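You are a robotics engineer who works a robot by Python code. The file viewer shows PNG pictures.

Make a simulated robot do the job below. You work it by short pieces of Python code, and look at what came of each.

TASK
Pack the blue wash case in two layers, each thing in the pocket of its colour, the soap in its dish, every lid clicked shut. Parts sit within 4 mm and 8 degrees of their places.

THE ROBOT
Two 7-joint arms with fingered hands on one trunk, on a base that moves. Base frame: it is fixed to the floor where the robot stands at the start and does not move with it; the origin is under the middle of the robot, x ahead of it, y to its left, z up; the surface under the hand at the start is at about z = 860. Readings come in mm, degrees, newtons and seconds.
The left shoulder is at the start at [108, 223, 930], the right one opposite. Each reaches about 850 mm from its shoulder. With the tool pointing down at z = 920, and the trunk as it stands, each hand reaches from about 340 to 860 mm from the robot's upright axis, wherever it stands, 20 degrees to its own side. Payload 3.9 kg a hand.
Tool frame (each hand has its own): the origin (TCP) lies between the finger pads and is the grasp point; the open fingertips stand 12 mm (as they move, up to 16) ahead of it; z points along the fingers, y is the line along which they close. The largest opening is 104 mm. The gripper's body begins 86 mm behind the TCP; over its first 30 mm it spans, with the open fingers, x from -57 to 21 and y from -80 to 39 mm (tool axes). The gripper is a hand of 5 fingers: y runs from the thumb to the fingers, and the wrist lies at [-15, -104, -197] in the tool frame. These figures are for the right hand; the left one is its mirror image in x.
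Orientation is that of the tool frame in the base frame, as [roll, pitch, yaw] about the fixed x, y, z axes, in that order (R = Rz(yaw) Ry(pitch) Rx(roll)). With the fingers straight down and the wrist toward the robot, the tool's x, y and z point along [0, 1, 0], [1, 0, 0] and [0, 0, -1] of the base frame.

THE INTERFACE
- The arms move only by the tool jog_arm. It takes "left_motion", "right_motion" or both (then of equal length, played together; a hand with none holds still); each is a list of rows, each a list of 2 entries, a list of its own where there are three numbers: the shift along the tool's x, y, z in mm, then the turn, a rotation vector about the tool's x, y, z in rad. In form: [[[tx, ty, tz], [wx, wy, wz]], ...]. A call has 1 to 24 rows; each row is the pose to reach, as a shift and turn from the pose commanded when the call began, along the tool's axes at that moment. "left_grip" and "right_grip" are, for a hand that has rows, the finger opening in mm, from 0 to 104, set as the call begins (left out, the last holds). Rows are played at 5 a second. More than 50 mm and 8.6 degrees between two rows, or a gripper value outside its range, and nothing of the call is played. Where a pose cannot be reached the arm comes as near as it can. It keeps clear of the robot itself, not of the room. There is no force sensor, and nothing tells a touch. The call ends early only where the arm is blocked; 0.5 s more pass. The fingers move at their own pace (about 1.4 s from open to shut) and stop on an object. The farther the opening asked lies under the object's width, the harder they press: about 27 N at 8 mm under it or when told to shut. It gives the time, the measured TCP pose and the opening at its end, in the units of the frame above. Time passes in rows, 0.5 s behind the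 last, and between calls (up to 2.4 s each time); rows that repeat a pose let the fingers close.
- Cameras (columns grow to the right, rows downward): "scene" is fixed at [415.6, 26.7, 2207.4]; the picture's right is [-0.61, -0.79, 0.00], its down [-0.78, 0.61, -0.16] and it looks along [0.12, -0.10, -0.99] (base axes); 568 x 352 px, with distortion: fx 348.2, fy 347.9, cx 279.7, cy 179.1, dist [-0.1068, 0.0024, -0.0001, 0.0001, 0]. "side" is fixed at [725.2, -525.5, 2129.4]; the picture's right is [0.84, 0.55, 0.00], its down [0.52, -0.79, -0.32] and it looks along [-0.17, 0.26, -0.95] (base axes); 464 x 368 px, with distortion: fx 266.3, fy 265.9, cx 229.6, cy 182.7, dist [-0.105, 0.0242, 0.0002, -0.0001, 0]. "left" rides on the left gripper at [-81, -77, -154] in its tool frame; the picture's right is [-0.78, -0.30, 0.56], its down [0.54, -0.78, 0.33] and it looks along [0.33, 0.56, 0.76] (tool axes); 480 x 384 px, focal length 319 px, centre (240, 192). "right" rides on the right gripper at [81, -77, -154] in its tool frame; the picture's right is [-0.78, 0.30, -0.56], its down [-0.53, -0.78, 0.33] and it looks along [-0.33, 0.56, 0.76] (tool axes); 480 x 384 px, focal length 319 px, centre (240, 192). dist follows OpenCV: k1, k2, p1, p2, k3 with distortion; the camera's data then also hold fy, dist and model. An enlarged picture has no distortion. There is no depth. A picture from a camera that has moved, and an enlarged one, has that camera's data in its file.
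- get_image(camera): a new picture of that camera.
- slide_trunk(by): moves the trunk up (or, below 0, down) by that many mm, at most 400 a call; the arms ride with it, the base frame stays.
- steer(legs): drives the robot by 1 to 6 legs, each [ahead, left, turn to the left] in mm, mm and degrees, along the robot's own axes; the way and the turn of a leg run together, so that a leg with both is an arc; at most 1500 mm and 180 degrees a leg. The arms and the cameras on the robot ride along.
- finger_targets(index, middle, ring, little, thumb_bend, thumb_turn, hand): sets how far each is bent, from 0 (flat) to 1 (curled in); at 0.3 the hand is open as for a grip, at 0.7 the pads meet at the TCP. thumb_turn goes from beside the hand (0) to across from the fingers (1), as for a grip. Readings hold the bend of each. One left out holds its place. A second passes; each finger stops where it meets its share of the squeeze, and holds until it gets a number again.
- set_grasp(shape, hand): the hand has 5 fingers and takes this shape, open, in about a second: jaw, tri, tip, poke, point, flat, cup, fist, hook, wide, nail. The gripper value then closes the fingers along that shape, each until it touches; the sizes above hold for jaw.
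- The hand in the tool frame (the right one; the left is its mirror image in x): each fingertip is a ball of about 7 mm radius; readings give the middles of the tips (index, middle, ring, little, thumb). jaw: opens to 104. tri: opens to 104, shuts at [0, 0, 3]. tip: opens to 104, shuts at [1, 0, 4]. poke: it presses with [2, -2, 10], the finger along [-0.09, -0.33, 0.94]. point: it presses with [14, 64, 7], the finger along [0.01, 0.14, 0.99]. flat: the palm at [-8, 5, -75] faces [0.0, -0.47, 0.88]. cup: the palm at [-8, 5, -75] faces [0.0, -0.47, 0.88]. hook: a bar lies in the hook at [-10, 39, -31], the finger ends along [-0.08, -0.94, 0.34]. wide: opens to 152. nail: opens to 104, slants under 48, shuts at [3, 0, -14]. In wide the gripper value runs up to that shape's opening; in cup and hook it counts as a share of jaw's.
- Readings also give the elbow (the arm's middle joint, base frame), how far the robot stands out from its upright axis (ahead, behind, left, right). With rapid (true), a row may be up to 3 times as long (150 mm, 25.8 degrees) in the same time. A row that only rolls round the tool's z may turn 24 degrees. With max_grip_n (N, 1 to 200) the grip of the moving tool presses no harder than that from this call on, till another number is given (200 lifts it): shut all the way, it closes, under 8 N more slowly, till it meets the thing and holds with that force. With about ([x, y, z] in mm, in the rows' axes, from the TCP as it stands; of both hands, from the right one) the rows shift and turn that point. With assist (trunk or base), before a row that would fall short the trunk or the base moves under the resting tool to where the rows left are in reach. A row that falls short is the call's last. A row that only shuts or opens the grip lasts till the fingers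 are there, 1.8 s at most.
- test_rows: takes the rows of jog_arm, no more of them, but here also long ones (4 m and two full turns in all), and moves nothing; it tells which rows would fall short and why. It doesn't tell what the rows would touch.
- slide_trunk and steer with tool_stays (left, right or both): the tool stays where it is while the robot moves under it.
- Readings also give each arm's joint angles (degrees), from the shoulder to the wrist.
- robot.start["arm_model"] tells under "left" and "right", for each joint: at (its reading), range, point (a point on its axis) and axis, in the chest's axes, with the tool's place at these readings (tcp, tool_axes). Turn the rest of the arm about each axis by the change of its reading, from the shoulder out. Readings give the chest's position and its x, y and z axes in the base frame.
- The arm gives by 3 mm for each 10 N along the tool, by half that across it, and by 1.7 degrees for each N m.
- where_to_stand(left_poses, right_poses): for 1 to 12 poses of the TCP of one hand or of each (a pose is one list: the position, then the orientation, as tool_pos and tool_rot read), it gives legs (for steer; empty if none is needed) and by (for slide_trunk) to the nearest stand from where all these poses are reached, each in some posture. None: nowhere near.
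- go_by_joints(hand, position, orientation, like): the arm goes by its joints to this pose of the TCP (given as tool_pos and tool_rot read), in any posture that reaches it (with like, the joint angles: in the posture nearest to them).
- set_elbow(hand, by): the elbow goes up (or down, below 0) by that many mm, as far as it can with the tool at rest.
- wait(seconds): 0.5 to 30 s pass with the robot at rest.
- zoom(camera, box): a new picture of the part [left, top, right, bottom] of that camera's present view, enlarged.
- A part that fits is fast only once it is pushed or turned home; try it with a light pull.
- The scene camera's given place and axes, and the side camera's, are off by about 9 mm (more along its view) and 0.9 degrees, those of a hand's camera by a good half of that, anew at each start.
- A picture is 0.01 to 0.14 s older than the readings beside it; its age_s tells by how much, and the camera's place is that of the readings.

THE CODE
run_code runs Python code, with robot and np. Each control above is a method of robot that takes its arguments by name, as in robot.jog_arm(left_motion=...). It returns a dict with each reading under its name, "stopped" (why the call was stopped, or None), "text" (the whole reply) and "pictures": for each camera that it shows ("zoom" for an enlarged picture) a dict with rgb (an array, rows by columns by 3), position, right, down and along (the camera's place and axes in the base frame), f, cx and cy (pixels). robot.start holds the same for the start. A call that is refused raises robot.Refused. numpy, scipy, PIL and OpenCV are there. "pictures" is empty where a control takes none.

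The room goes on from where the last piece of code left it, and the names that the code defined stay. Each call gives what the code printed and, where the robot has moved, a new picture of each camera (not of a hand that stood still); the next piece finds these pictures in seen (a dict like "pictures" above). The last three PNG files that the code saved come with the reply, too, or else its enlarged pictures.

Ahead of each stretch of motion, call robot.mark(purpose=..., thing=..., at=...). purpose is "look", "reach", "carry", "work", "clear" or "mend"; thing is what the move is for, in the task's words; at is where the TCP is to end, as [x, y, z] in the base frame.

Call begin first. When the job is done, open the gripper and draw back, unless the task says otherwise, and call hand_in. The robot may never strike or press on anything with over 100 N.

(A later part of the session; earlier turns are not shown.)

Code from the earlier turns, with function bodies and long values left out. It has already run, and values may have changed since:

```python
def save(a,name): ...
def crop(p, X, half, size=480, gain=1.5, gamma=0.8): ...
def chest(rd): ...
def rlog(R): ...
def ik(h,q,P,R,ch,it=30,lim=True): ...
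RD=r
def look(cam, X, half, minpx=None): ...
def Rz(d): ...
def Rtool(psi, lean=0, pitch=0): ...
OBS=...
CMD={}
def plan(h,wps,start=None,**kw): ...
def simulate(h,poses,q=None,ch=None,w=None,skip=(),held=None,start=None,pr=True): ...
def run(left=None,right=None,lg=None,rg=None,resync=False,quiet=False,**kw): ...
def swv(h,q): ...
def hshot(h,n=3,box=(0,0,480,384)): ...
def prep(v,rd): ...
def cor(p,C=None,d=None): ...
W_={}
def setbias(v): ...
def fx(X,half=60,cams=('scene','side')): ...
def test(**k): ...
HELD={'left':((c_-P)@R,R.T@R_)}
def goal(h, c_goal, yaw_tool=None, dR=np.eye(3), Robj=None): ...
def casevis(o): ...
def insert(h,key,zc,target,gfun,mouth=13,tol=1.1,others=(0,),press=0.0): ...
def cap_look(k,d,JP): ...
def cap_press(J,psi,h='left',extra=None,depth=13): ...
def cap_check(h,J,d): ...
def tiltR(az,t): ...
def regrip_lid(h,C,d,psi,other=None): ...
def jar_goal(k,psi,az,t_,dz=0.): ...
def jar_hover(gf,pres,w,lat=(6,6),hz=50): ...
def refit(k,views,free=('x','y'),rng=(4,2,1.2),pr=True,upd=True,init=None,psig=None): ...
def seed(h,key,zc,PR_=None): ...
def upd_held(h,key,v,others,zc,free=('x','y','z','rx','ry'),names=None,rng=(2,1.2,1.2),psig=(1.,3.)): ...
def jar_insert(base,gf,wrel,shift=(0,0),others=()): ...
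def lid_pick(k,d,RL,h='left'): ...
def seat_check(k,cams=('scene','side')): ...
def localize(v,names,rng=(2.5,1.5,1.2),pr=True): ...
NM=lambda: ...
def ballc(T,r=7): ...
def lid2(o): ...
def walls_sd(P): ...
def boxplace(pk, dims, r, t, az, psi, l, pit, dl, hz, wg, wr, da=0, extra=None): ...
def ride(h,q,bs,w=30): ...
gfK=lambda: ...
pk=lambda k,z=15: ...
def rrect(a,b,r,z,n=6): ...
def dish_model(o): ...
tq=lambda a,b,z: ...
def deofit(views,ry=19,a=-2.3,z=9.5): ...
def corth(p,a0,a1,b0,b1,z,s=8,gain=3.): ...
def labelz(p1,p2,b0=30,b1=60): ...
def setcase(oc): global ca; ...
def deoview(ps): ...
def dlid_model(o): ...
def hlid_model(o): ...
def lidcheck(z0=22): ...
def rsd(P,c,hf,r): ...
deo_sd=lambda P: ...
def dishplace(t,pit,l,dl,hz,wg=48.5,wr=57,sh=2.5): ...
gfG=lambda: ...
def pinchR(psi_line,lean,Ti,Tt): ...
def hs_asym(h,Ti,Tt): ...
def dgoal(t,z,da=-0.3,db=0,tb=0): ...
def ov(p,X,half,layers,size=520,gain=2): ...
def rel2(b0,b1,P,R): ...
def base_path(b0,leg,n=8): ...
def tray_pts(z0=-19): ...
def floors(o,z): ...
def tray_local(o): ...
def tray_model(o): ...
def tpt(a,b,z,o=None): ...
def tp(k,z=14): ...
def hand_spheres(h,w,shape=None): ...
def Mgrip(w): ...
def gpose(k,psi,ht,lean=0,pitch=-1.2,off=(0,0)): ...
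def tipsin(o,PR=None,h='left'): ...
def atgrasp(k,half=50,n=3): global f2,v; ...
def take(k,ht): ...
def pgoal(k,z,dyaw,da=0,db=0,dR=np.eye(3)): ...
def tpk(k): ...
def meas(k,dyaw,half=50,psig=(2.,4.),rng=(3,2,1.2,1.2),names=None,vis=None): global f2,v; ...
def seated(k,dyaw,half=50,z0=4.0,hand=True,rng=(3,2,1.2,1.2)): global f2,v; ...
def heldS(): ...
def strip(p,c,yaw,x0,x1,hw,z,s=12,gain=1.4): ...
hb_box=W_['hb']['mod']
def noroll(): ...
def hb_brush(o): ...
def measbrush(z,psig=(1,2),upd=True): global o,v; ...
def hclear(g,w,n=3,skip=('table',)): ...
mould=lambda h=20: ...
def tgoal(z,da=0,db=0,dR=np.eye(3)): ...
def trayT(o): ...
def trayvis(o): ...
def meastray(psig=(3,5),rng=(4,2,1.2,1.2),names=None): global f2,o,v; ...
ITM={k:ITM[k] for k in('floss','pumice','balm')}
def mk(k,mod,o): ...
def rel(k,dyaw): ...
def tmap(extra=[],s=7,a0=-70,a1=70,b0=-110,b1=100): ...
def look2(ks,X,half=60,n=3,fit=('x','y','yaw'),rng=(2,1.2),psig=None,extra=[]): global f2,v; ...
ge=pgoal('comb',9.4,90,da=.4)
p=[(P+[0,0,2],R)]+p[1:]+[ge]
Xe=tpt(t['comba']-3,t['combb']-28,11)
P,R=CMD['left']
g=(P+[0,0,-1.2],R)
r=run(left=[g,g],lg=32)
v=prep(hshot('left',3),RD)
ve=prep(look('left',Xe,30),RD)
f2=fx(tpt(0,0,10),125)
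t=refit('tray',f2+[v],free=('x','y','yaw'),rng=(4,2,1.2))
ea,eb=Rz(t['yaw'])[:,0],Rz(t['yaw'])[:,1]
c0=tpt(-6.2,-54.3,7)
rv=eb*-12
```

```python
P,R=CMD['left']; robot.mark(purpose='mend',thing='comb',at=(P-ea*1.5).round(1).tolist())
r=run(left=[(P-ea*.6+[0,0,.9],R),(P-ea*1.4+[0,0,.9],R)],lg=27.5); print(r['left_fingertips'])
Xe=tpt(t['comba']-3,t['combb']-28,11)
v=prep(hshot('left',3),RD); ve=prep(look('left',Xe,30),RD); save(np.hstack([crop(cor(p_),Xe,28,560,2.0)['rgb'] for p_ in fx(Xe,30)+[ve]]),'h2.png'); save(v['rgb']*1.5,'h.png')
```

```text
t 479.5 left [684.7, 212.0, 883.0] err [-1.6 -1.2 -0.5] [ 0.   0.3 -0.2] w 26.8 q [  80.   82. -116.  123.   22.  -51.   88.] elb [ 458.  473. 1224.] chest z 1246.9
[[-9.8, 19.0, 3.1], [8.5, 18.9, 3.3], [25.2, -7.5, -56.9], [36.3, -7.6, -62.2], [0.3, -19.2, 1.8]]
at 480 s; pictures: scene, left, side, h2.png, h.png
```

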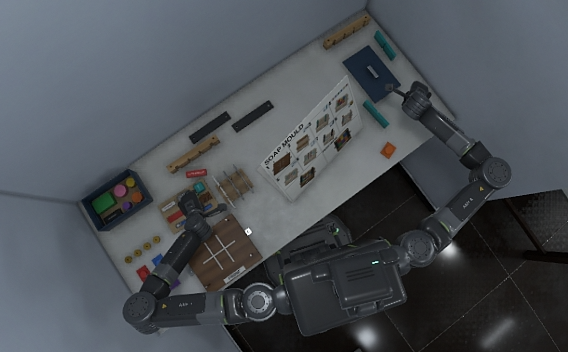

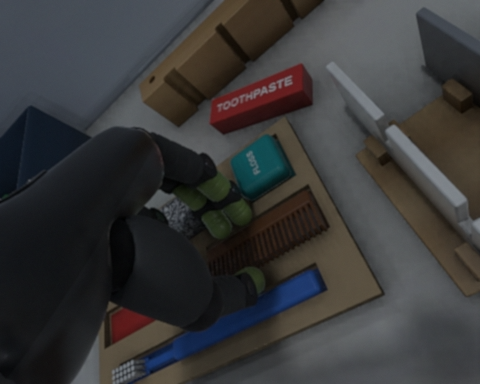

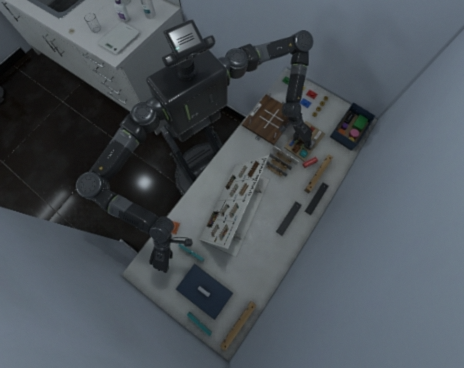

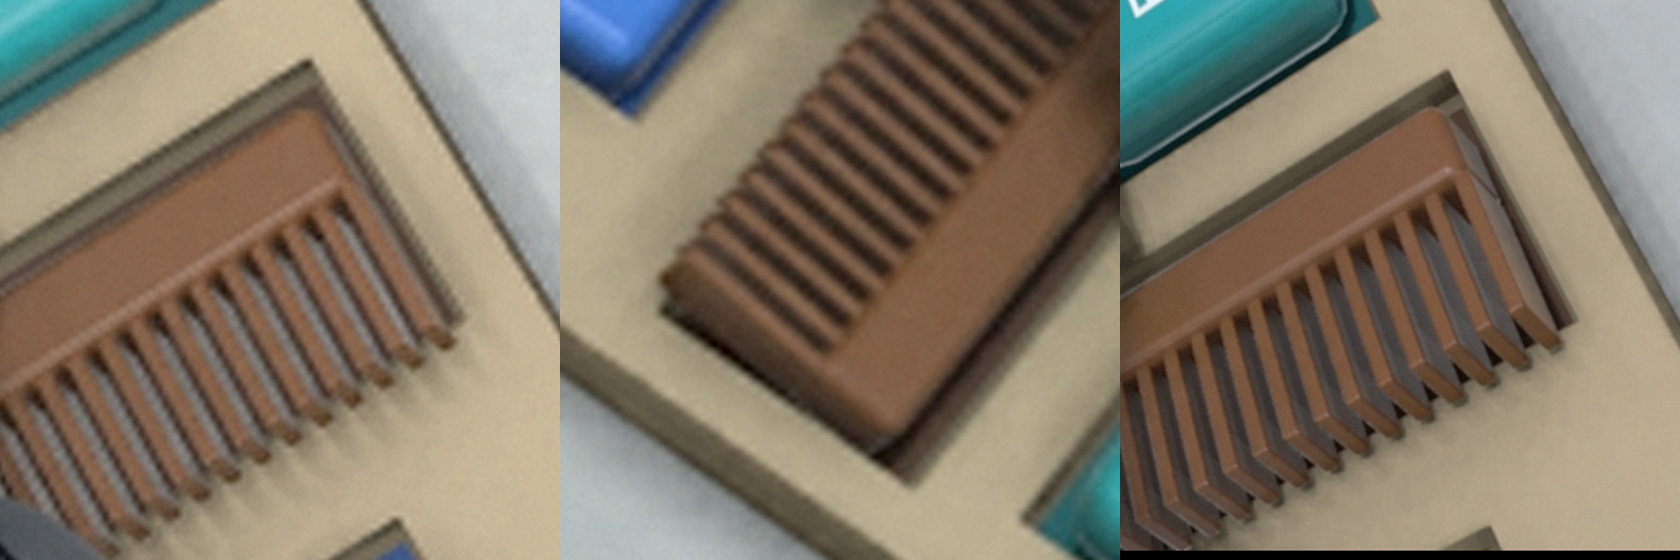

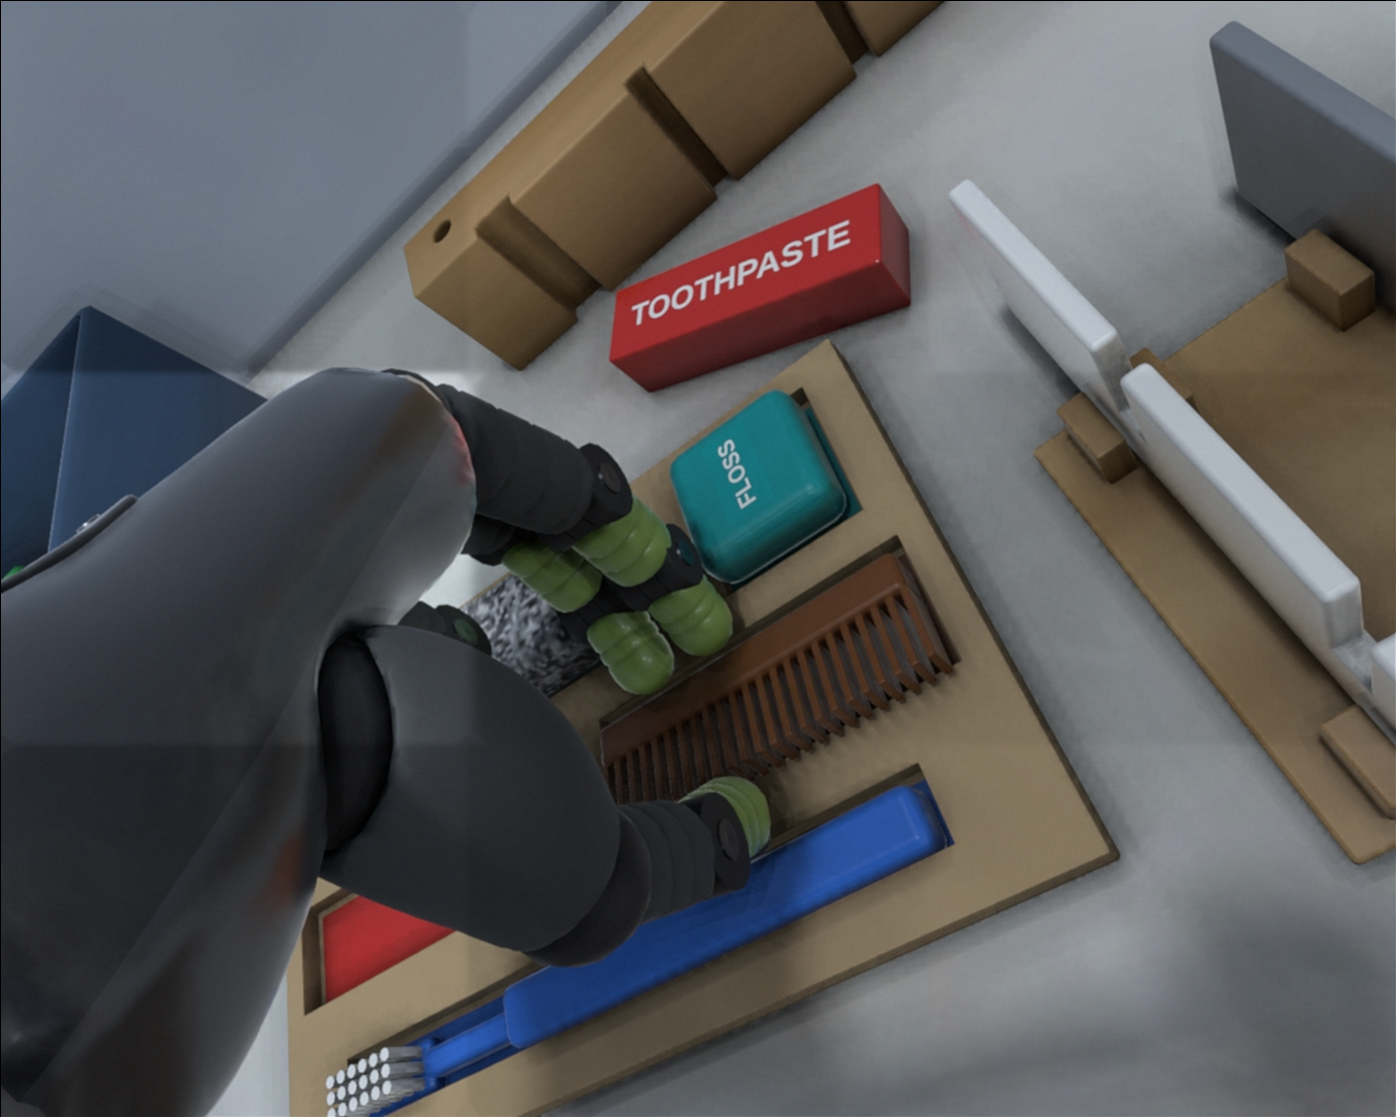

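```python
f2=fx(tpt(0,0,10),125); localize(v,['paste','case','bar1']); t=refit('tray',f2+[v],free=('x','y','yaw'),rng=(2,1.2))
c0=tpt(-10.2,-54.6,7); rv=eb*12.5; W_['cb']['o'].update(x=c0[0],y=c0[1],z=c0[2],rx=rv[0],ry=rv[1],yaw=t['yaw']+90-1.5,zc=0)
look2(['cb'],tpt(-8,-54,16),55,fit=('x','y','yaw'),rng=(1.2,1.2),psig=(1,2))
ps=cor(fx(tpt(-8,-54,12),55)[1]); pS=cor(fx(tpt(-8,-54,12),55)[0])
save(np.vstack([strip(p_,tpt(-8.2,-54.3,0),t['yaw']-90,-50,50,24,z,s=12,gain=2.2) for p_,z in((ps,9.7),(cor(v),9.7))]),'h2.png')
```

```text
left loc ['paste', 'case', 'bar1'] n 320 med 0.10 true [686.  213.  883.1] -cmd [-0.3 -0.2 -0.4] [-0.   0.3 -0.3] -read [1.3 1.  0.1]
tray {'x': 702.2, 'y': 254.8, 'yaw': -5.8} moved [-0.0, 0.3, -0.1] n [353, 397, 321] med 0.17 inl 0.81
left loc ['paste', 'case', 'tray', 'bar1'] n 545 med 0.17 true [686.1 211.6 882.4] -cmd [-0.2 -1.5 -1. ] [ 0.   0.1 -0.1] -read [ 1.4 -0.4 -0.6]
cb {'x': 685.9, 'y': 200.8, 'yaw': 81.8} moved [-0.6, -0.7, -0.9] n [47, 50, 51] med 0.46 inl 0.54
cb in tray [-10.8 -55.4   7. ] [-0.3 12.5 -2.4]
tips [[7.6, -54.1, 18.9], [7.2, -35.8, 18.6], [-30.8, -44.6, 19.0]]
at 480 s; pictures: h.png, h2.png
```

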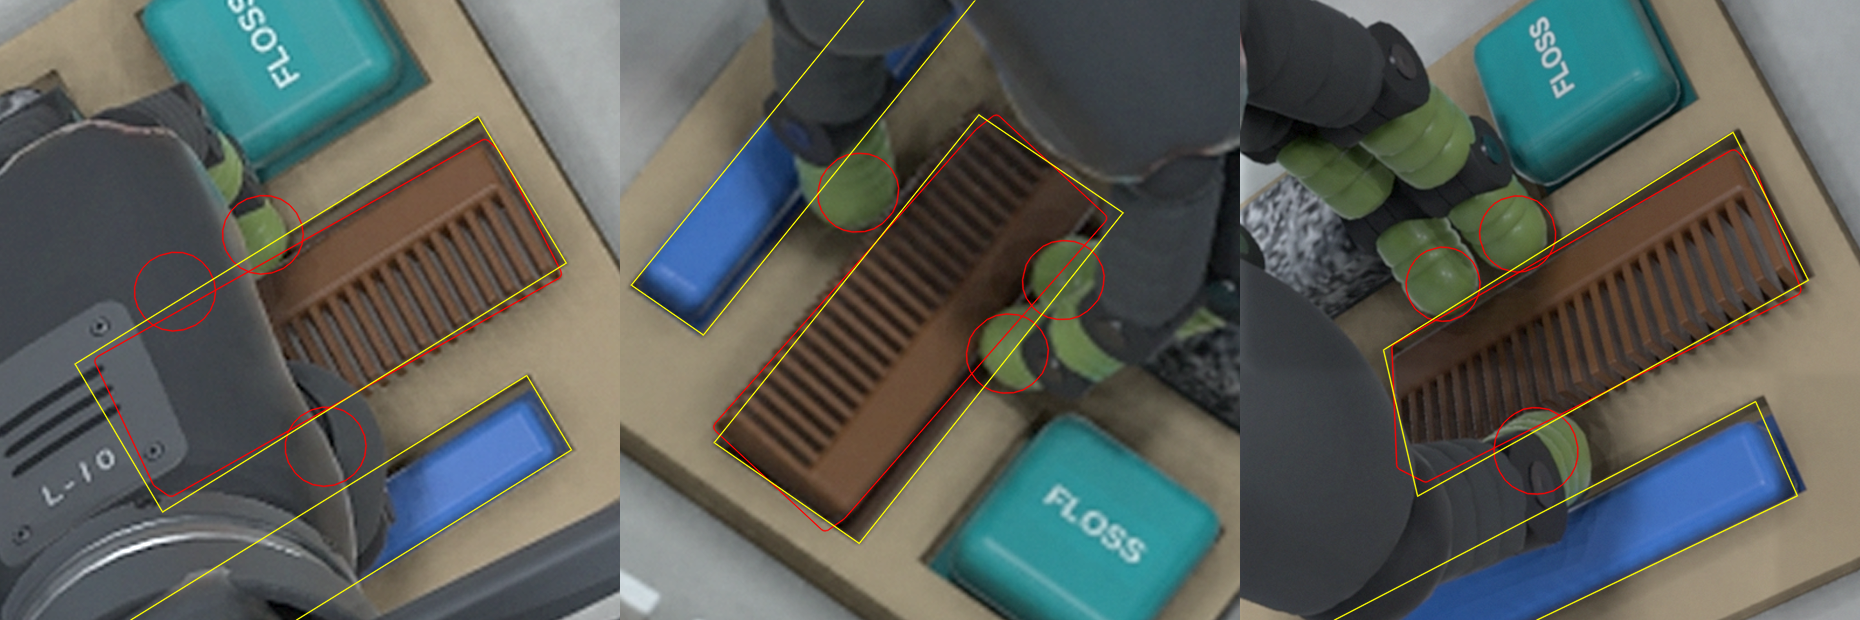

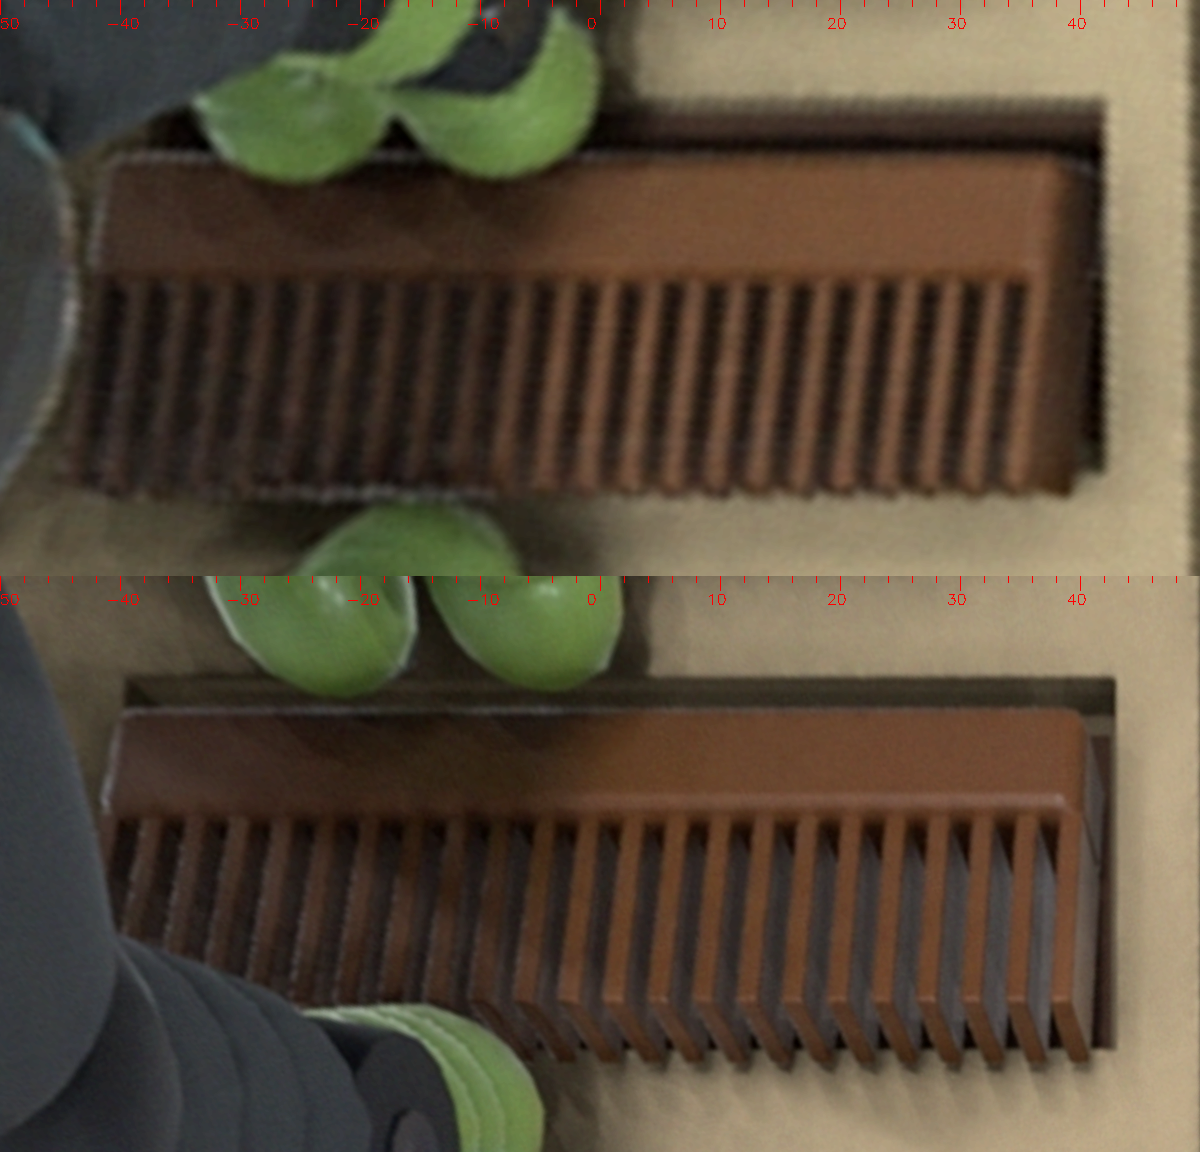

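```python
P,R=CMD['left']; robot.mark(purpose='mend',thing='comb',at=(P-eb*10+ea*3).round(1).tolist())
r=run(left=[(P-eb*5-ea*.4+[0,0,.4],R),(P-eb*9.5-ea*.3+[0,0,.4],R),(P-eb*10+ea*1.3+[0,0,.4],R),(P-eb*10+ea*3.0+[0,0,.4],R)]); print(r['left_fingertips'])
v=prep(hshot('left',3),RD); ve=prep(look('left',Xe,30),RD); ps=cor(fx(tpt(-8,-54,12),55)[1]); localize(v,NM()); setbias(v); print(tipsin(t))
save(np.vstack([strip(p_,tpt(-8.2,-54.3,0),t['yaw']-90,-50,50,24,z,s=12,gain=2.2) for p_,z in((ps,9.7),(cor(v),9.7))]),'h2.png')
```

```text
t 481.1 left [686.7, 204.8, 882.2] err [-1.4  3.4 -0.6] [ 0.   0.5 -0. ] w 27.3 q [  80.   80. -115.  123.   23.  -53.   89.] elb [ 470.  466. 1226.] chest z 1246.6
[[-8.2, 21.3, 3.8], [8.2, 20.8, 4.4], [25.4, -7.0, -55.1], [35.7, -7.6, -60.8], [2.6, -24.0, 3.6]]
left loc ['paste', 'case', 'tray', 'bar1'] n 608 med 0.20 true [688.  203.3 882.6] -cmd [-0.1  2.  -0.2] [ 0.1  0.5 -0.1] -read [ 1.3 -1.5  0.4]
[[12.6, -60.5, 18.2], [11.8, -44.1, 17.6], [-32.9, -50.3, 17.4]]
at 481 s; pictures: scene, left, side, h2.png
```

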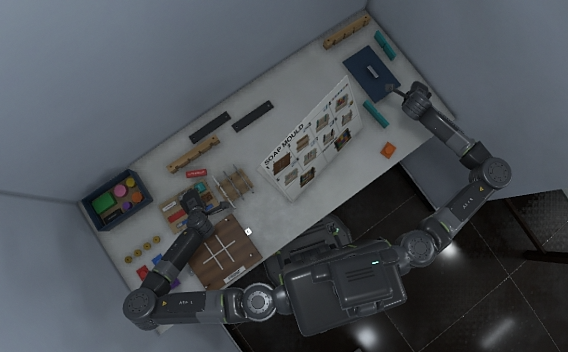

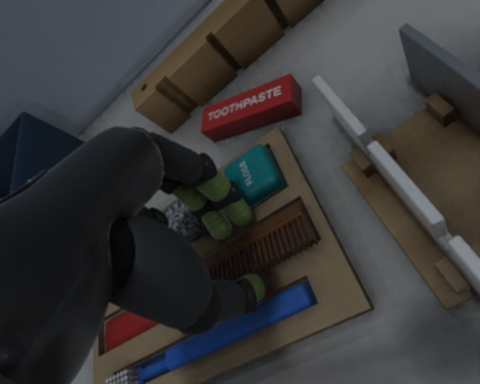

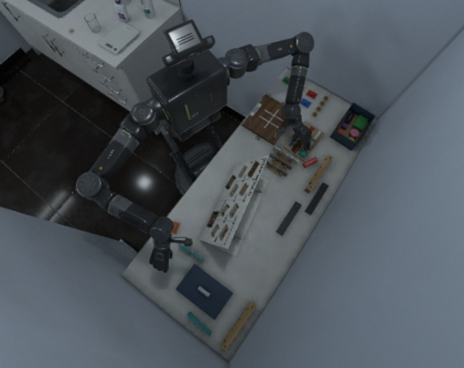

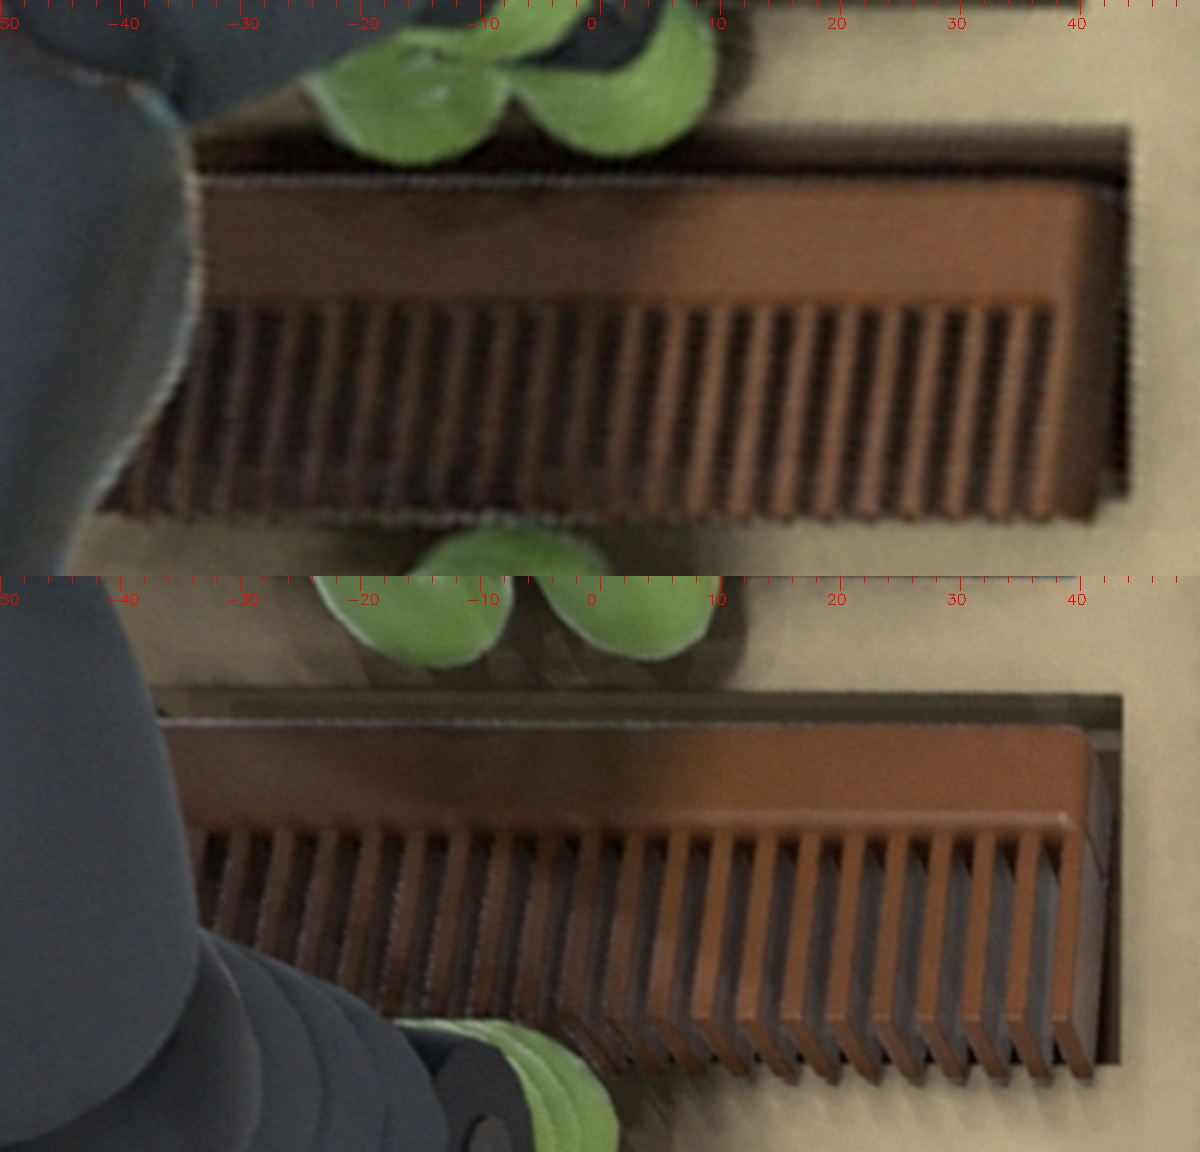

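```python
P,R=CMD['left']
r=run(left=[(P+[0,0,1.],R),(P+[0,0,2.],R),(P+[0,0,2.5],R)]); print(r['left_fingertips'])
v=prep(hshot('left',3),RD); f2=fx(tpt(0,0,10),125); localize(v,['paste','case','bar1']); t=refit('tray',f2+[v],free=('x','y','yaw'),rng=(3,2,1.2)); localize(v,NM()); setbias(v); print(tipsin(t)); ps=cor(fx(tpt(-8,-54,12),55)[1])
save(np.vstack([strip(p_,tpt(-8.2,-54.3,0),t['yaw']-90,-50,50,24,z,s=12,gain=2.2) for p_,z in((ps,9.7),(cor(v),9.7))]),'h2.png')
```

```text
t 482.2 left [685.4, 202.7, 884.5] err [-2.6 -0.6 -0.6] [-0.2 -0.1  0.2] w 25.8 q [  80.   81. -115.  124.   23.  -53.   89.] elb [ 466.  470. 1224.] chest z 1245.8
[[-8.2, 21.3, 3.8], [8.2, 20.8, 4.4], [25.4, -7.0, -55.1], [35.7, -7.6, -60.8], [-0.9, -22.7, 3.9]]
left loc ['paste', 'case', 'bar1'] n 322 med 0.04 true [686.8 203.  884.8] -cmd [-1.2 -0.4 -0.4] [-0.2 -0.2  0.1] -read [1.4 0.3 0.3]
tray {'x': 702.9, 'y': 253.1, 'yaw': -5.0} moved [0.8, -1.7, 0.7] n [287, 385, 232] med 0.25 inl 0.71
left loc ['paste', 'case', 'tray', 'bar1'] n 538 med 0.10 true [687.2 203.  884.1] -cmd [-0.8 -0.3 -1. ] [-0.2 -0.3  0.1] -read [ 1.8  0.3 -0.4]
[[10.2, -59.5, 19.9], [9.6, -43.1, 19.2], [-33.8, -52.3, 18.6]]
at 482 s; pictures: scene, side, h2.png
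```

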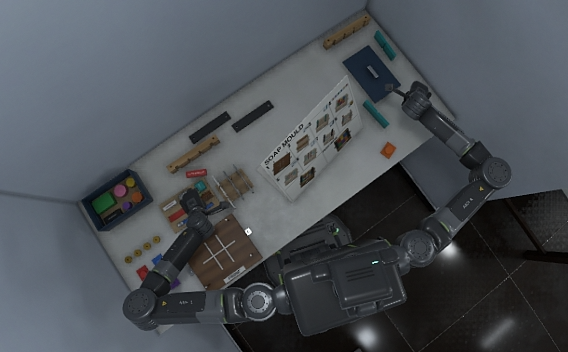

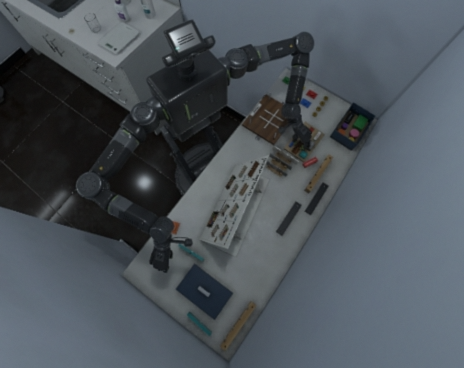

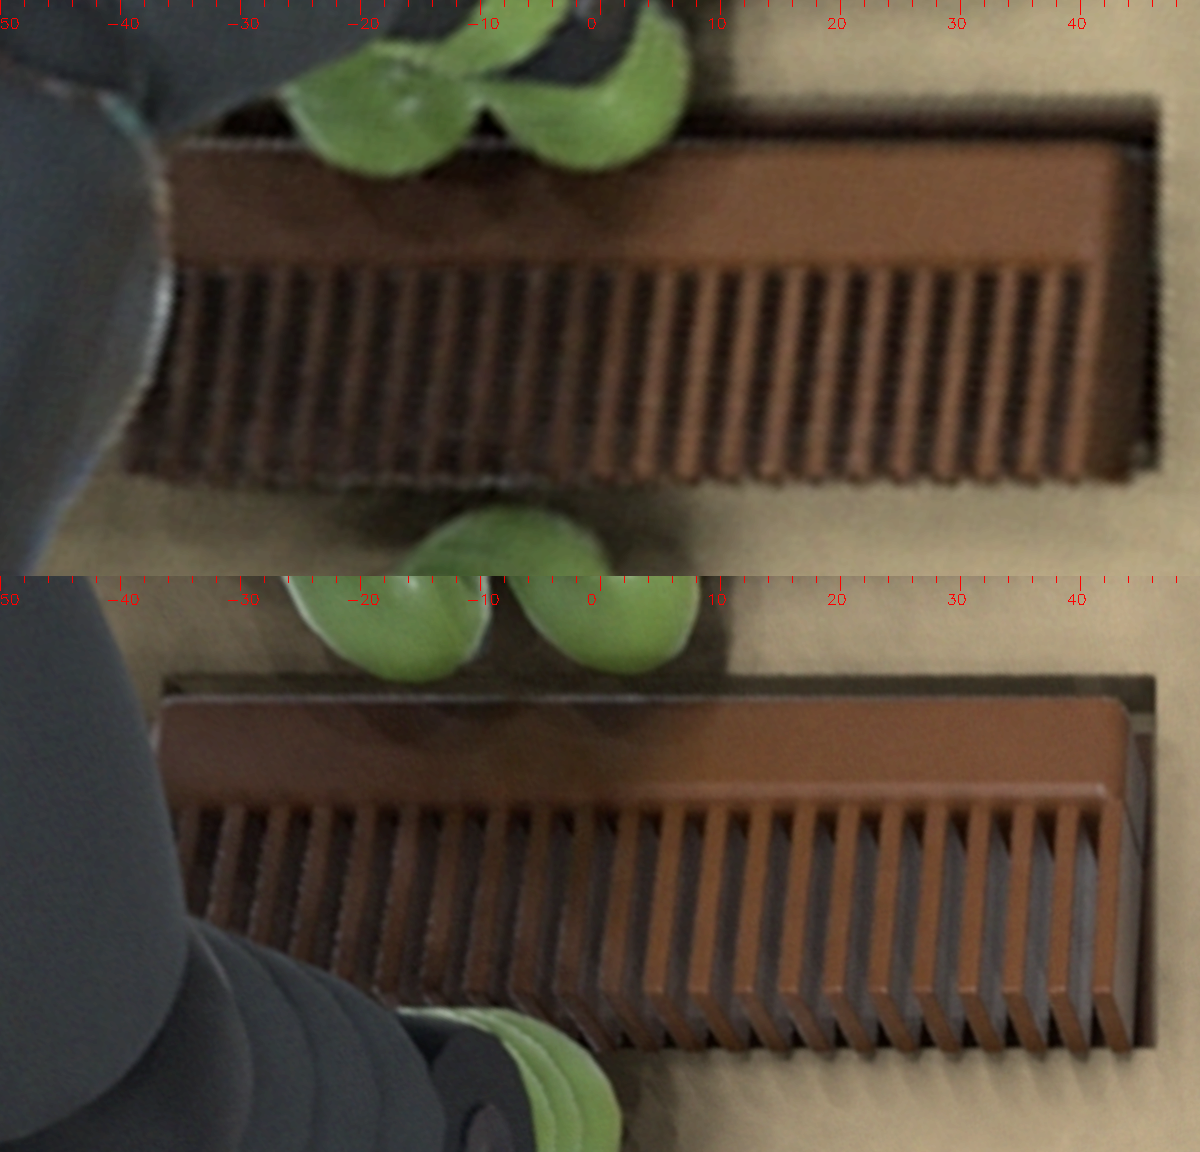

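```python
c0=tpt(0,-4.5,0); t=refit('tray',f2+[v],free=('x','y','yaw'),init=dict(x=c0[0],y=c0[1]),rng=(2,1.2)); localize(v,NM()); setbias(v); print(tipsin(t)); ea,eb=Rz(t['yaw'])[:,0],Rz(t['yaw'])[:,1]
P,R=CMD['left']
r=run(left=[(P+ea*1.2+[0,0,1.2],R),(P+ea*2.8+[0,0,1.2],R),(P+ea*4.2+[0,0,1.2],R)]); print(r['left_fingertips'])
v=prep(hshot('left',3),RD); f2=fx(tpt(0,0,10),125); localize(v,['paste','case','bar1']); t=refit('tray',f2+[v],free=('x','y','yaw'),rng=(2,1.2)); localize(v,NM()); setbias(v); print(tipsin(t)); ps=cor(fx(tpt(-8,-54,12),55)[1])
save(np.vstack([strip(p_,tpt(-8.2,-54.3,0),t['yaw']-90,-50,50,24,z,s=12,gain=2.2) for p_,z in((ps,9.7),(cor(v),9.7))]),'h2.png')
```

```text
tray {'x': 702.6, 'y': 248.5, 'yaw': -5.0} moved [0.1, -0.1, 0.0] n [360, 414, 318] med 0.15 inl 0.82
left loc ['paste', 'case', 'tray', 'bar1'] n 637 med 0.10 true [687.3 203.  884.1] -cmd [ 0.1 -0.  -0. ] [ 0.  0. -0.] -read [ 1.9  0.3 -0.4]
[[10.2, -54.9, 19.8], [9.6, -38.5, 19.2], [-33.8, -47.7, 18.5]]
t 483.2 left [691.7, 201.4, 886.0] err [ 0.2 -1.2  0.7] [ 0.1  0.  -0.1] w 26.0 q [  80.   80. -114.  123.   24.  -53.   88.] elb [ 469.  468. 1224.] chest z 1245.8
[[-8.2, 21.3, 3.8], [8.2, 20.8, 4.4], [25.4, -7.0, -55.1], [35.7, -7.6, -60.8], [0.5, -22.8, 2.0]]
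left loc ['paste', 'case', 'bar1'] n 315 med 0.09 true [691.8 202.1 886. ] -cmd [ 0.3 -0.5  0.7] [-0.   0.1 -0.2] -read [ 0.1  0.7 -0. ]
tray {'x': 702.7, 'y': 248.6, 'yaw': -5.0} moved [0.1, 0.1, 0.0] n [341, 409, 294] med 0.16 inl 0.82
left loc ['paste', 'case', 'tray', 'bar1'] n 624 med 0.09 true [691.9 202.  885.5] -cmd [ 0.4 -0.6  0.2] [ 0. -0. -0.] -read [ 0.2  0.6 -0.5]
[[14.8, -55.5, 21.3], [14.3, -39.1, 20.6], [-29.4, -46.9, 21.9]]
at 483 s; pictures: scene, left, side, h2.png
```

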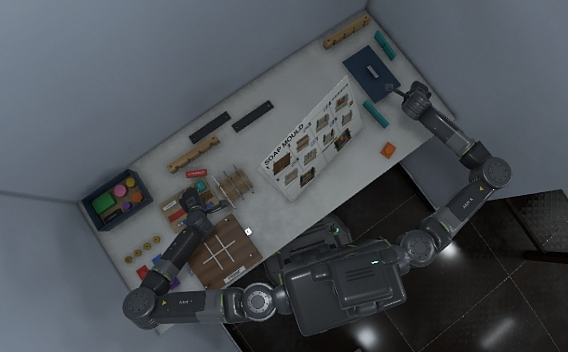

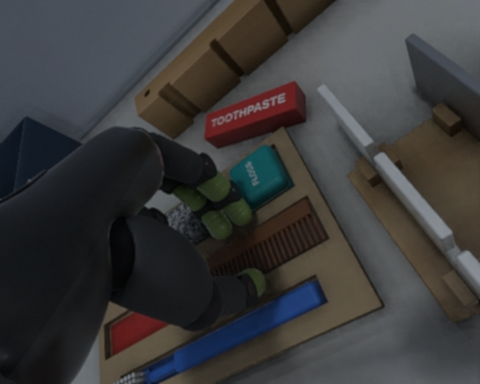

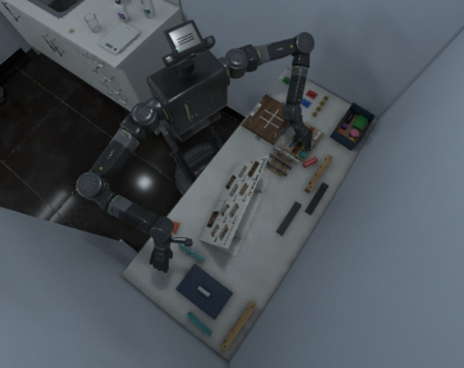

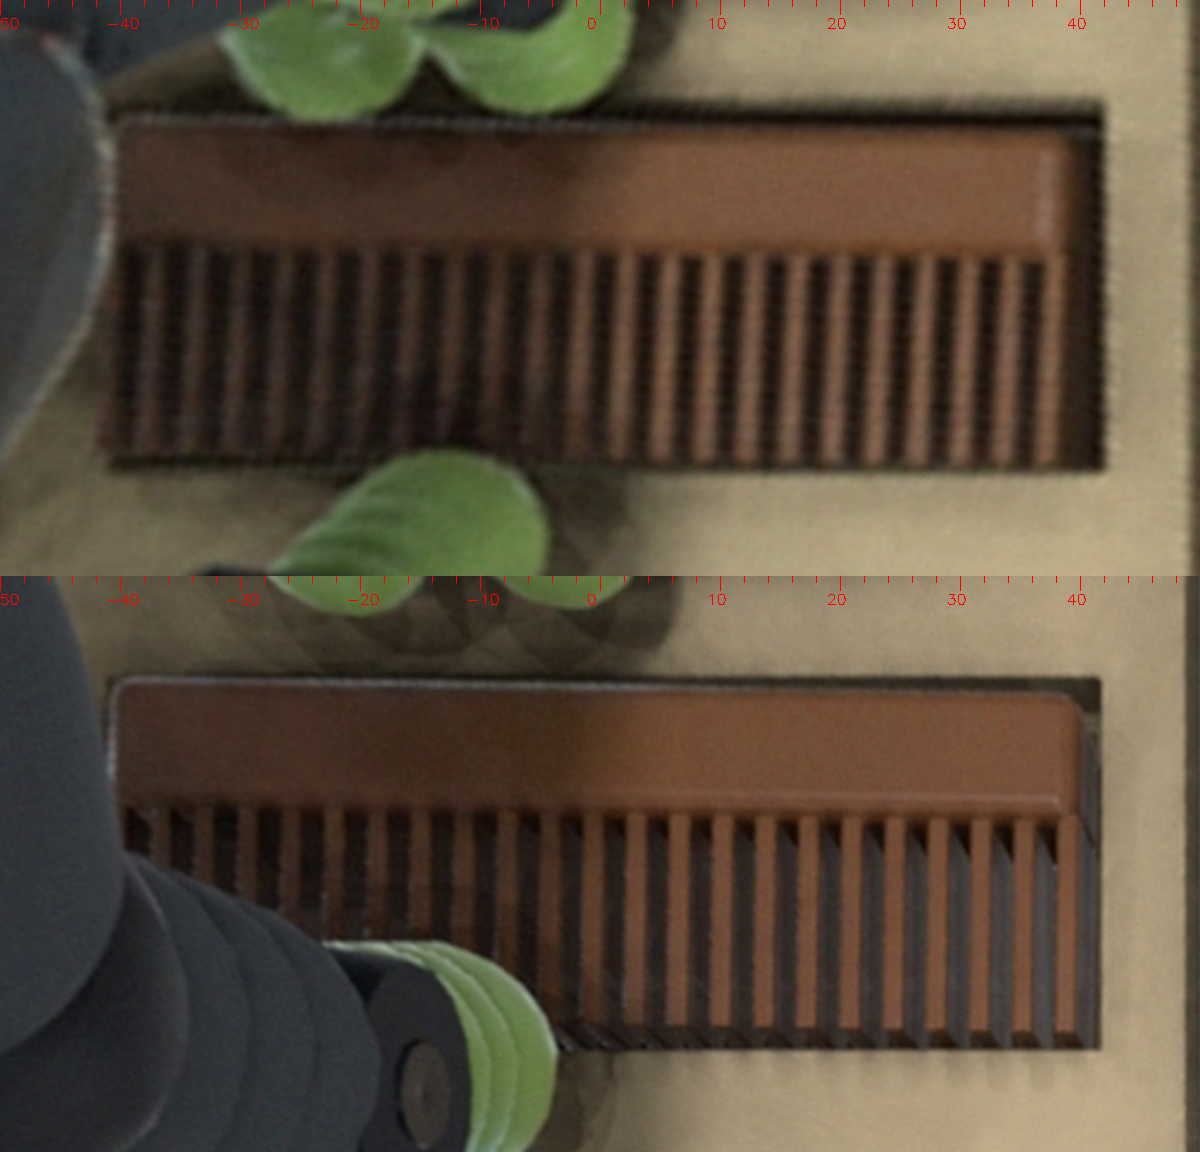

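```python
ITM.update(comb=(29,81,9)); OBS['tray']=(tpt(0,0,5),[64,103,5],t['yaw']); OBS['trayh']=(tpt(-8.6,1.8,19),[21.5,6,9],t['yaw']); P,R=CMD['left']
Rg=Rtool(t['yaw']+90,6,-1.2); g=(tpt(-6,1.8,24)-Rg@np.array([-0.2,-1,3.4]),Rg)
p=plan('left',[(P+[-1,0,45],R,22),(g[0]+[0,0,42],Rg,26),g],v0=7,v1=6,acc=11,vmax=44)
s=simulate('left',p,w=28,skip=('table',)); print('sw',swv('left',s['q'])); test(left=p)
HELD['left']=((tpt(0,0,4)-g[0])@Rg,Rg.T@Rz(t['yaw'])); Vt=HELD['left'][0]+tray_pts(0)@HELD['left'][1].T; hsT=np.c_[Vt,np.zeros(len(Vt))]
p2=plan('left',[(g[0]+[-3,0,108],Rg,45),tgoal(112,-25,-25)+(25,),tgoal(88)],start=g,v0=5,v1=5,acc=7,vmax=32)
s2=simulate('left',p2,q=s['q'],w=8,held=hsT,start=g,skip=('table','tray','trayh')); print('sw',swv('left',s2['q']))
if s['marg']>6 and s2['marg']>6:
    robot.mark(purpose='reach',thing='tray (upper layer)',at=g[0].round(1).tolist())
    r=run(left=p)
    v=prep(hshot('left',3),RD); f2=fx(tpt(0,0,10),125); t=refit('tray',f2,free=('x','y','yaw'),rng=(2,1.2)); localize(v,NM()); setbias(v); print(tipsin(t))
    save(np.hstack([ov(p_,tpt(0,0,12),115,[(tray_model(t),(255,0,0))],620,1.5) for p_ in f2+[v]]),'h.png')
```

```text
left rows 18 ikerr 0.2 jm 10 q [  76.   63. -104.  110.   54. -101.  160.] elb [ 541.  402. 1202.] | hand-tray 6@17, hand-trayh 7@17, hand-rackbase 61@0, hand-plateW 72@1, hand-mould 77@17
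sw 12.03798276751337
test: ['every row is in reach']
left rows 17 ikerr 0.2 jm 4 q [  86.   65. -100.   58.   57.  -81.  109.] elb [ 541.  405. 1230.] | hand-caseF 8@16, hand-caseN 8@16, hand-caseL 9@16, hand-caseR 9@16, hand-wallB 14@16
sw 11.233511675991428
at 483 s; pictures: scene, side
```

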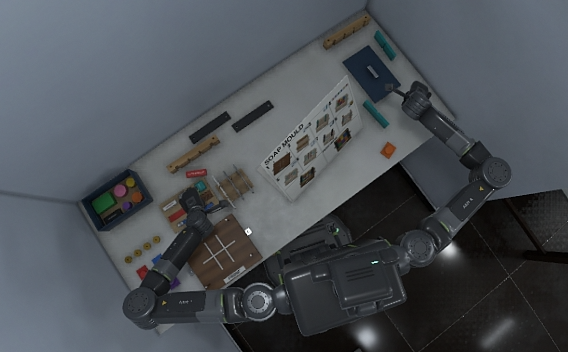

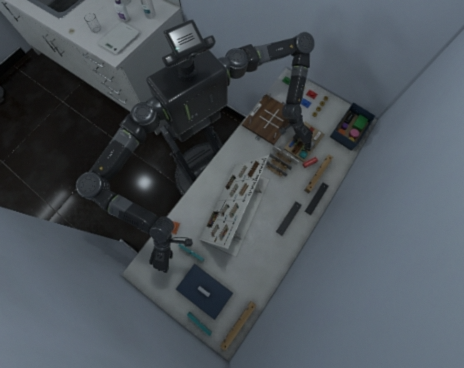

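```python
def carry_path(start,yw,dx,dy):
    c=tpt(0,0,0); return plan('left',[goal('left',c+[0,0,25],Robj=Rz(t['yaw']))+(12,),goal('left',c+[dx,dy,106],Robj=Rz(t['yaw']+yw))+(35,),tgoal(108,-25,-25)+(25,),tgoal(88)],start=start,v0=5,v1=5,acc=7,vmax=30)
for yw,dx,dy in((0,0,0),(-8,0,0),(-12,0,0),(-10,10,-10),(0,25,-15),(-8,0,15)):
    print(yw,dx,dy); p2=carry_path(g,yw,dx,dy); s2=simulate('left',p2[:-5],q=s['q'],w=8,held=hsT,start=g,skip=('table','tray','trayh'))
qq=s['q']; 
for P_,R_ in carry_path(g,-8,0,0): qq,e=ik('left',qq,P_,R_,chest(RD)); print(P_.round(0),qq.round(0))
```

```text
0 0 0
left rows 12 ikerr 0.1 jm 4 q [  89.   72. -100.   81.   55.  -93.  120.] elb [ 513.  433. 1240.] | hand-rackbase 19@0, hand-caseN 26@6, hand-caseR 26@6, hand-plateW 31@1, hand-mould 55@0
-8 0 0
left rows 12 ikerr 0.1 jm 7 q [  89.   72. -100.   82.   55.  -92.  119.] elb [ 512.  435. 1240.] | hand-rackbase 19@0, hand-caseN 21@5, hand-caseR 21@5, hand-plateW 31@2, hand-caseF 54@11
-12 0 0
left rows 12 ikerr 0.1 jm 8 q [  89.   72. -100.   82.   54.  -92.  119.] elb [ 511.  436. 1240.] | hand-rackbase 19@0, hand-caseR 21@5, hand-caseN 21@5, hand-plateW 30@2, hand-caseF 53@11
-10 10 -10
left rows 12 ikerr 0.1 jm 8 q [  89.   72. -100.   82.   55.  -92.  119.] elb [ 513.  434. 1240.] | hand-rackbase 19@0, hand-caseR 24@4, hand-caseN 24@4, hand-plateW 28@3, hand-caseF 52@11
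0 25 -15
left rows 12 ikerr 0.1 jm 5 q [  89.   71. -100.   80.   55.  -93.  120.] elb [ 517.  430. 1240.] | hand-rackbase 19@1, hand-caseR 20@5, hand-caseN 20@5, hand-plateW 28@3, hand-caseF 53@11
-8 0 15
left rows 12 ikerr 0.1 jm 8 q [  89.   72. -100.   82.   54.  -92.  119.] elb [ 511.  436. 1240.] | hand-caseN 19@4, hand-caseR 19@4, hand-rackbase 19@0, hand-plateW 31@0, hand-caseF 54@11
[696. 252. 893.] [  77.   63. -104.  109.   55. -101.  159.]
[696. 252. 905.] [  78.   64. -103.  110.   56. -103.  158.]
[696. 252. 923.] [  80.   65. -103.  112.   56. -104.  156.]
[697. 252. 948.] [  83.   67. -102.  115.   57. -106.  153.]
[700. 256. 976.] [  86.   69. -100.  117.   57. -108.  148.]
[715. 275. 990.] [  88.   72. -100.  115.   57. -107.  142.]
[733. 297. 991.] [  89.   73. -100.  110.   56. -105.  138.]
[752. 320. 991.] [  89.   74. -100.  106.   55. -102.  134.]
[770. 342. 991.] [  89.   74. -100.  100.   55. -100.  130.]
[788. 365. 992.] [  89.   74. -100.   94.   54.  -97.  127.]
[806. 387. 992.] [  89.   73. -100.   88.   54.  -94.  123.]
[825. 410. 992.] [  89.   71. -100.   81.   55.  -92.  119.]
[842. 430. 992.] [  89.   70. -100.   74.   55.  -89.  116.]
[856. 445. 987.] [  88.   68. -100.   67.   56.  -86.  113.]
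[866. 454. 980.] [  87.   66. -100.   62.   56.  -83.  111.]
[873. 460. 975.] [  86.   64. -100.   59.   57.  -82.  109.]
[876. 463. 972.] [  86.   64. -100.   57.   57.  -81.  109.]
at 483 s; pictures: none, as the robot has not moved
```

```python
robot.mark(purpose='reach',thing='tray (upper layer)',at=g[0].round(1).tolist())
r=run(left=p)
v=prep(hshot('left',3),RD); f2=fx(tpt(0,0,10),125); t=refit('tray',f2,free=('x','y','yaw'),rng=(2,1.2)); localize(v,NM()); setbias(v); print(tipsin(t),r['left_fingertips'])
save(np.hstack([ov(p_,tpt(0,0,12),115,[(tray_model(t),(255,0,0))],620,1.5) for p_ in f2+[v]]),'h.png')
Xh=tpt(-5,1.8,22); vz=prep(look('left',Xh,35),RD); vz['d']=v['d'].copy(); T=CMD['left'][0]+np.array(RD['left_fingertips'])[[0,1,4]]@CMD['left'][1].T
save(np.hstack([ov(p_,Xh,34,[(tray_model(t)[-1:]+ballc(T),(255,0,0))],600,1.9) for p_ in [fx(Xh,35)[1],vz]]),'h2.png')
```

```text
t 487.6 left [696.4, 252.4, 888.2] err [ 0.   0.5 -0.2] [-0.  -0.  -0.2] w 26.0 q [  77.   63. -105.  109.   54. -100.  160.] elb [ 544.  400. 1205.] chest z 1248.4
tray {'x': 702.7, 'y': 248.5, 'yaw': -4.9} moved [0.0, -0.1, 0.1] n [95, 356] med 0.12 inl 0.79
left loc ['case', 'nut0', 'nut1', 'nut2', 'nut3', 'tR', 'tY', 'tray'] n 718 med 0.21 true [696.3 252.7 888.4] -cmd [-0.1  0.8 -0. ] [ 0.1 -0.3 -0.1] -read [-0.1  0.3  0.2]
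[[1.8, 25.0, 25.0], [-14.4, 24.6, 22.6], [-7.1, -19.1, 24.8]] [[-8.2, 21.3, 3.8], [8.2, 20.8, 4.4], [25.4, -7.0, -55.1], [35.7, -7.6, -60.8], [0.5, -22.8, 2.0]]
at 488 s; pictures: scene, left, side, h.png, h2.png
```

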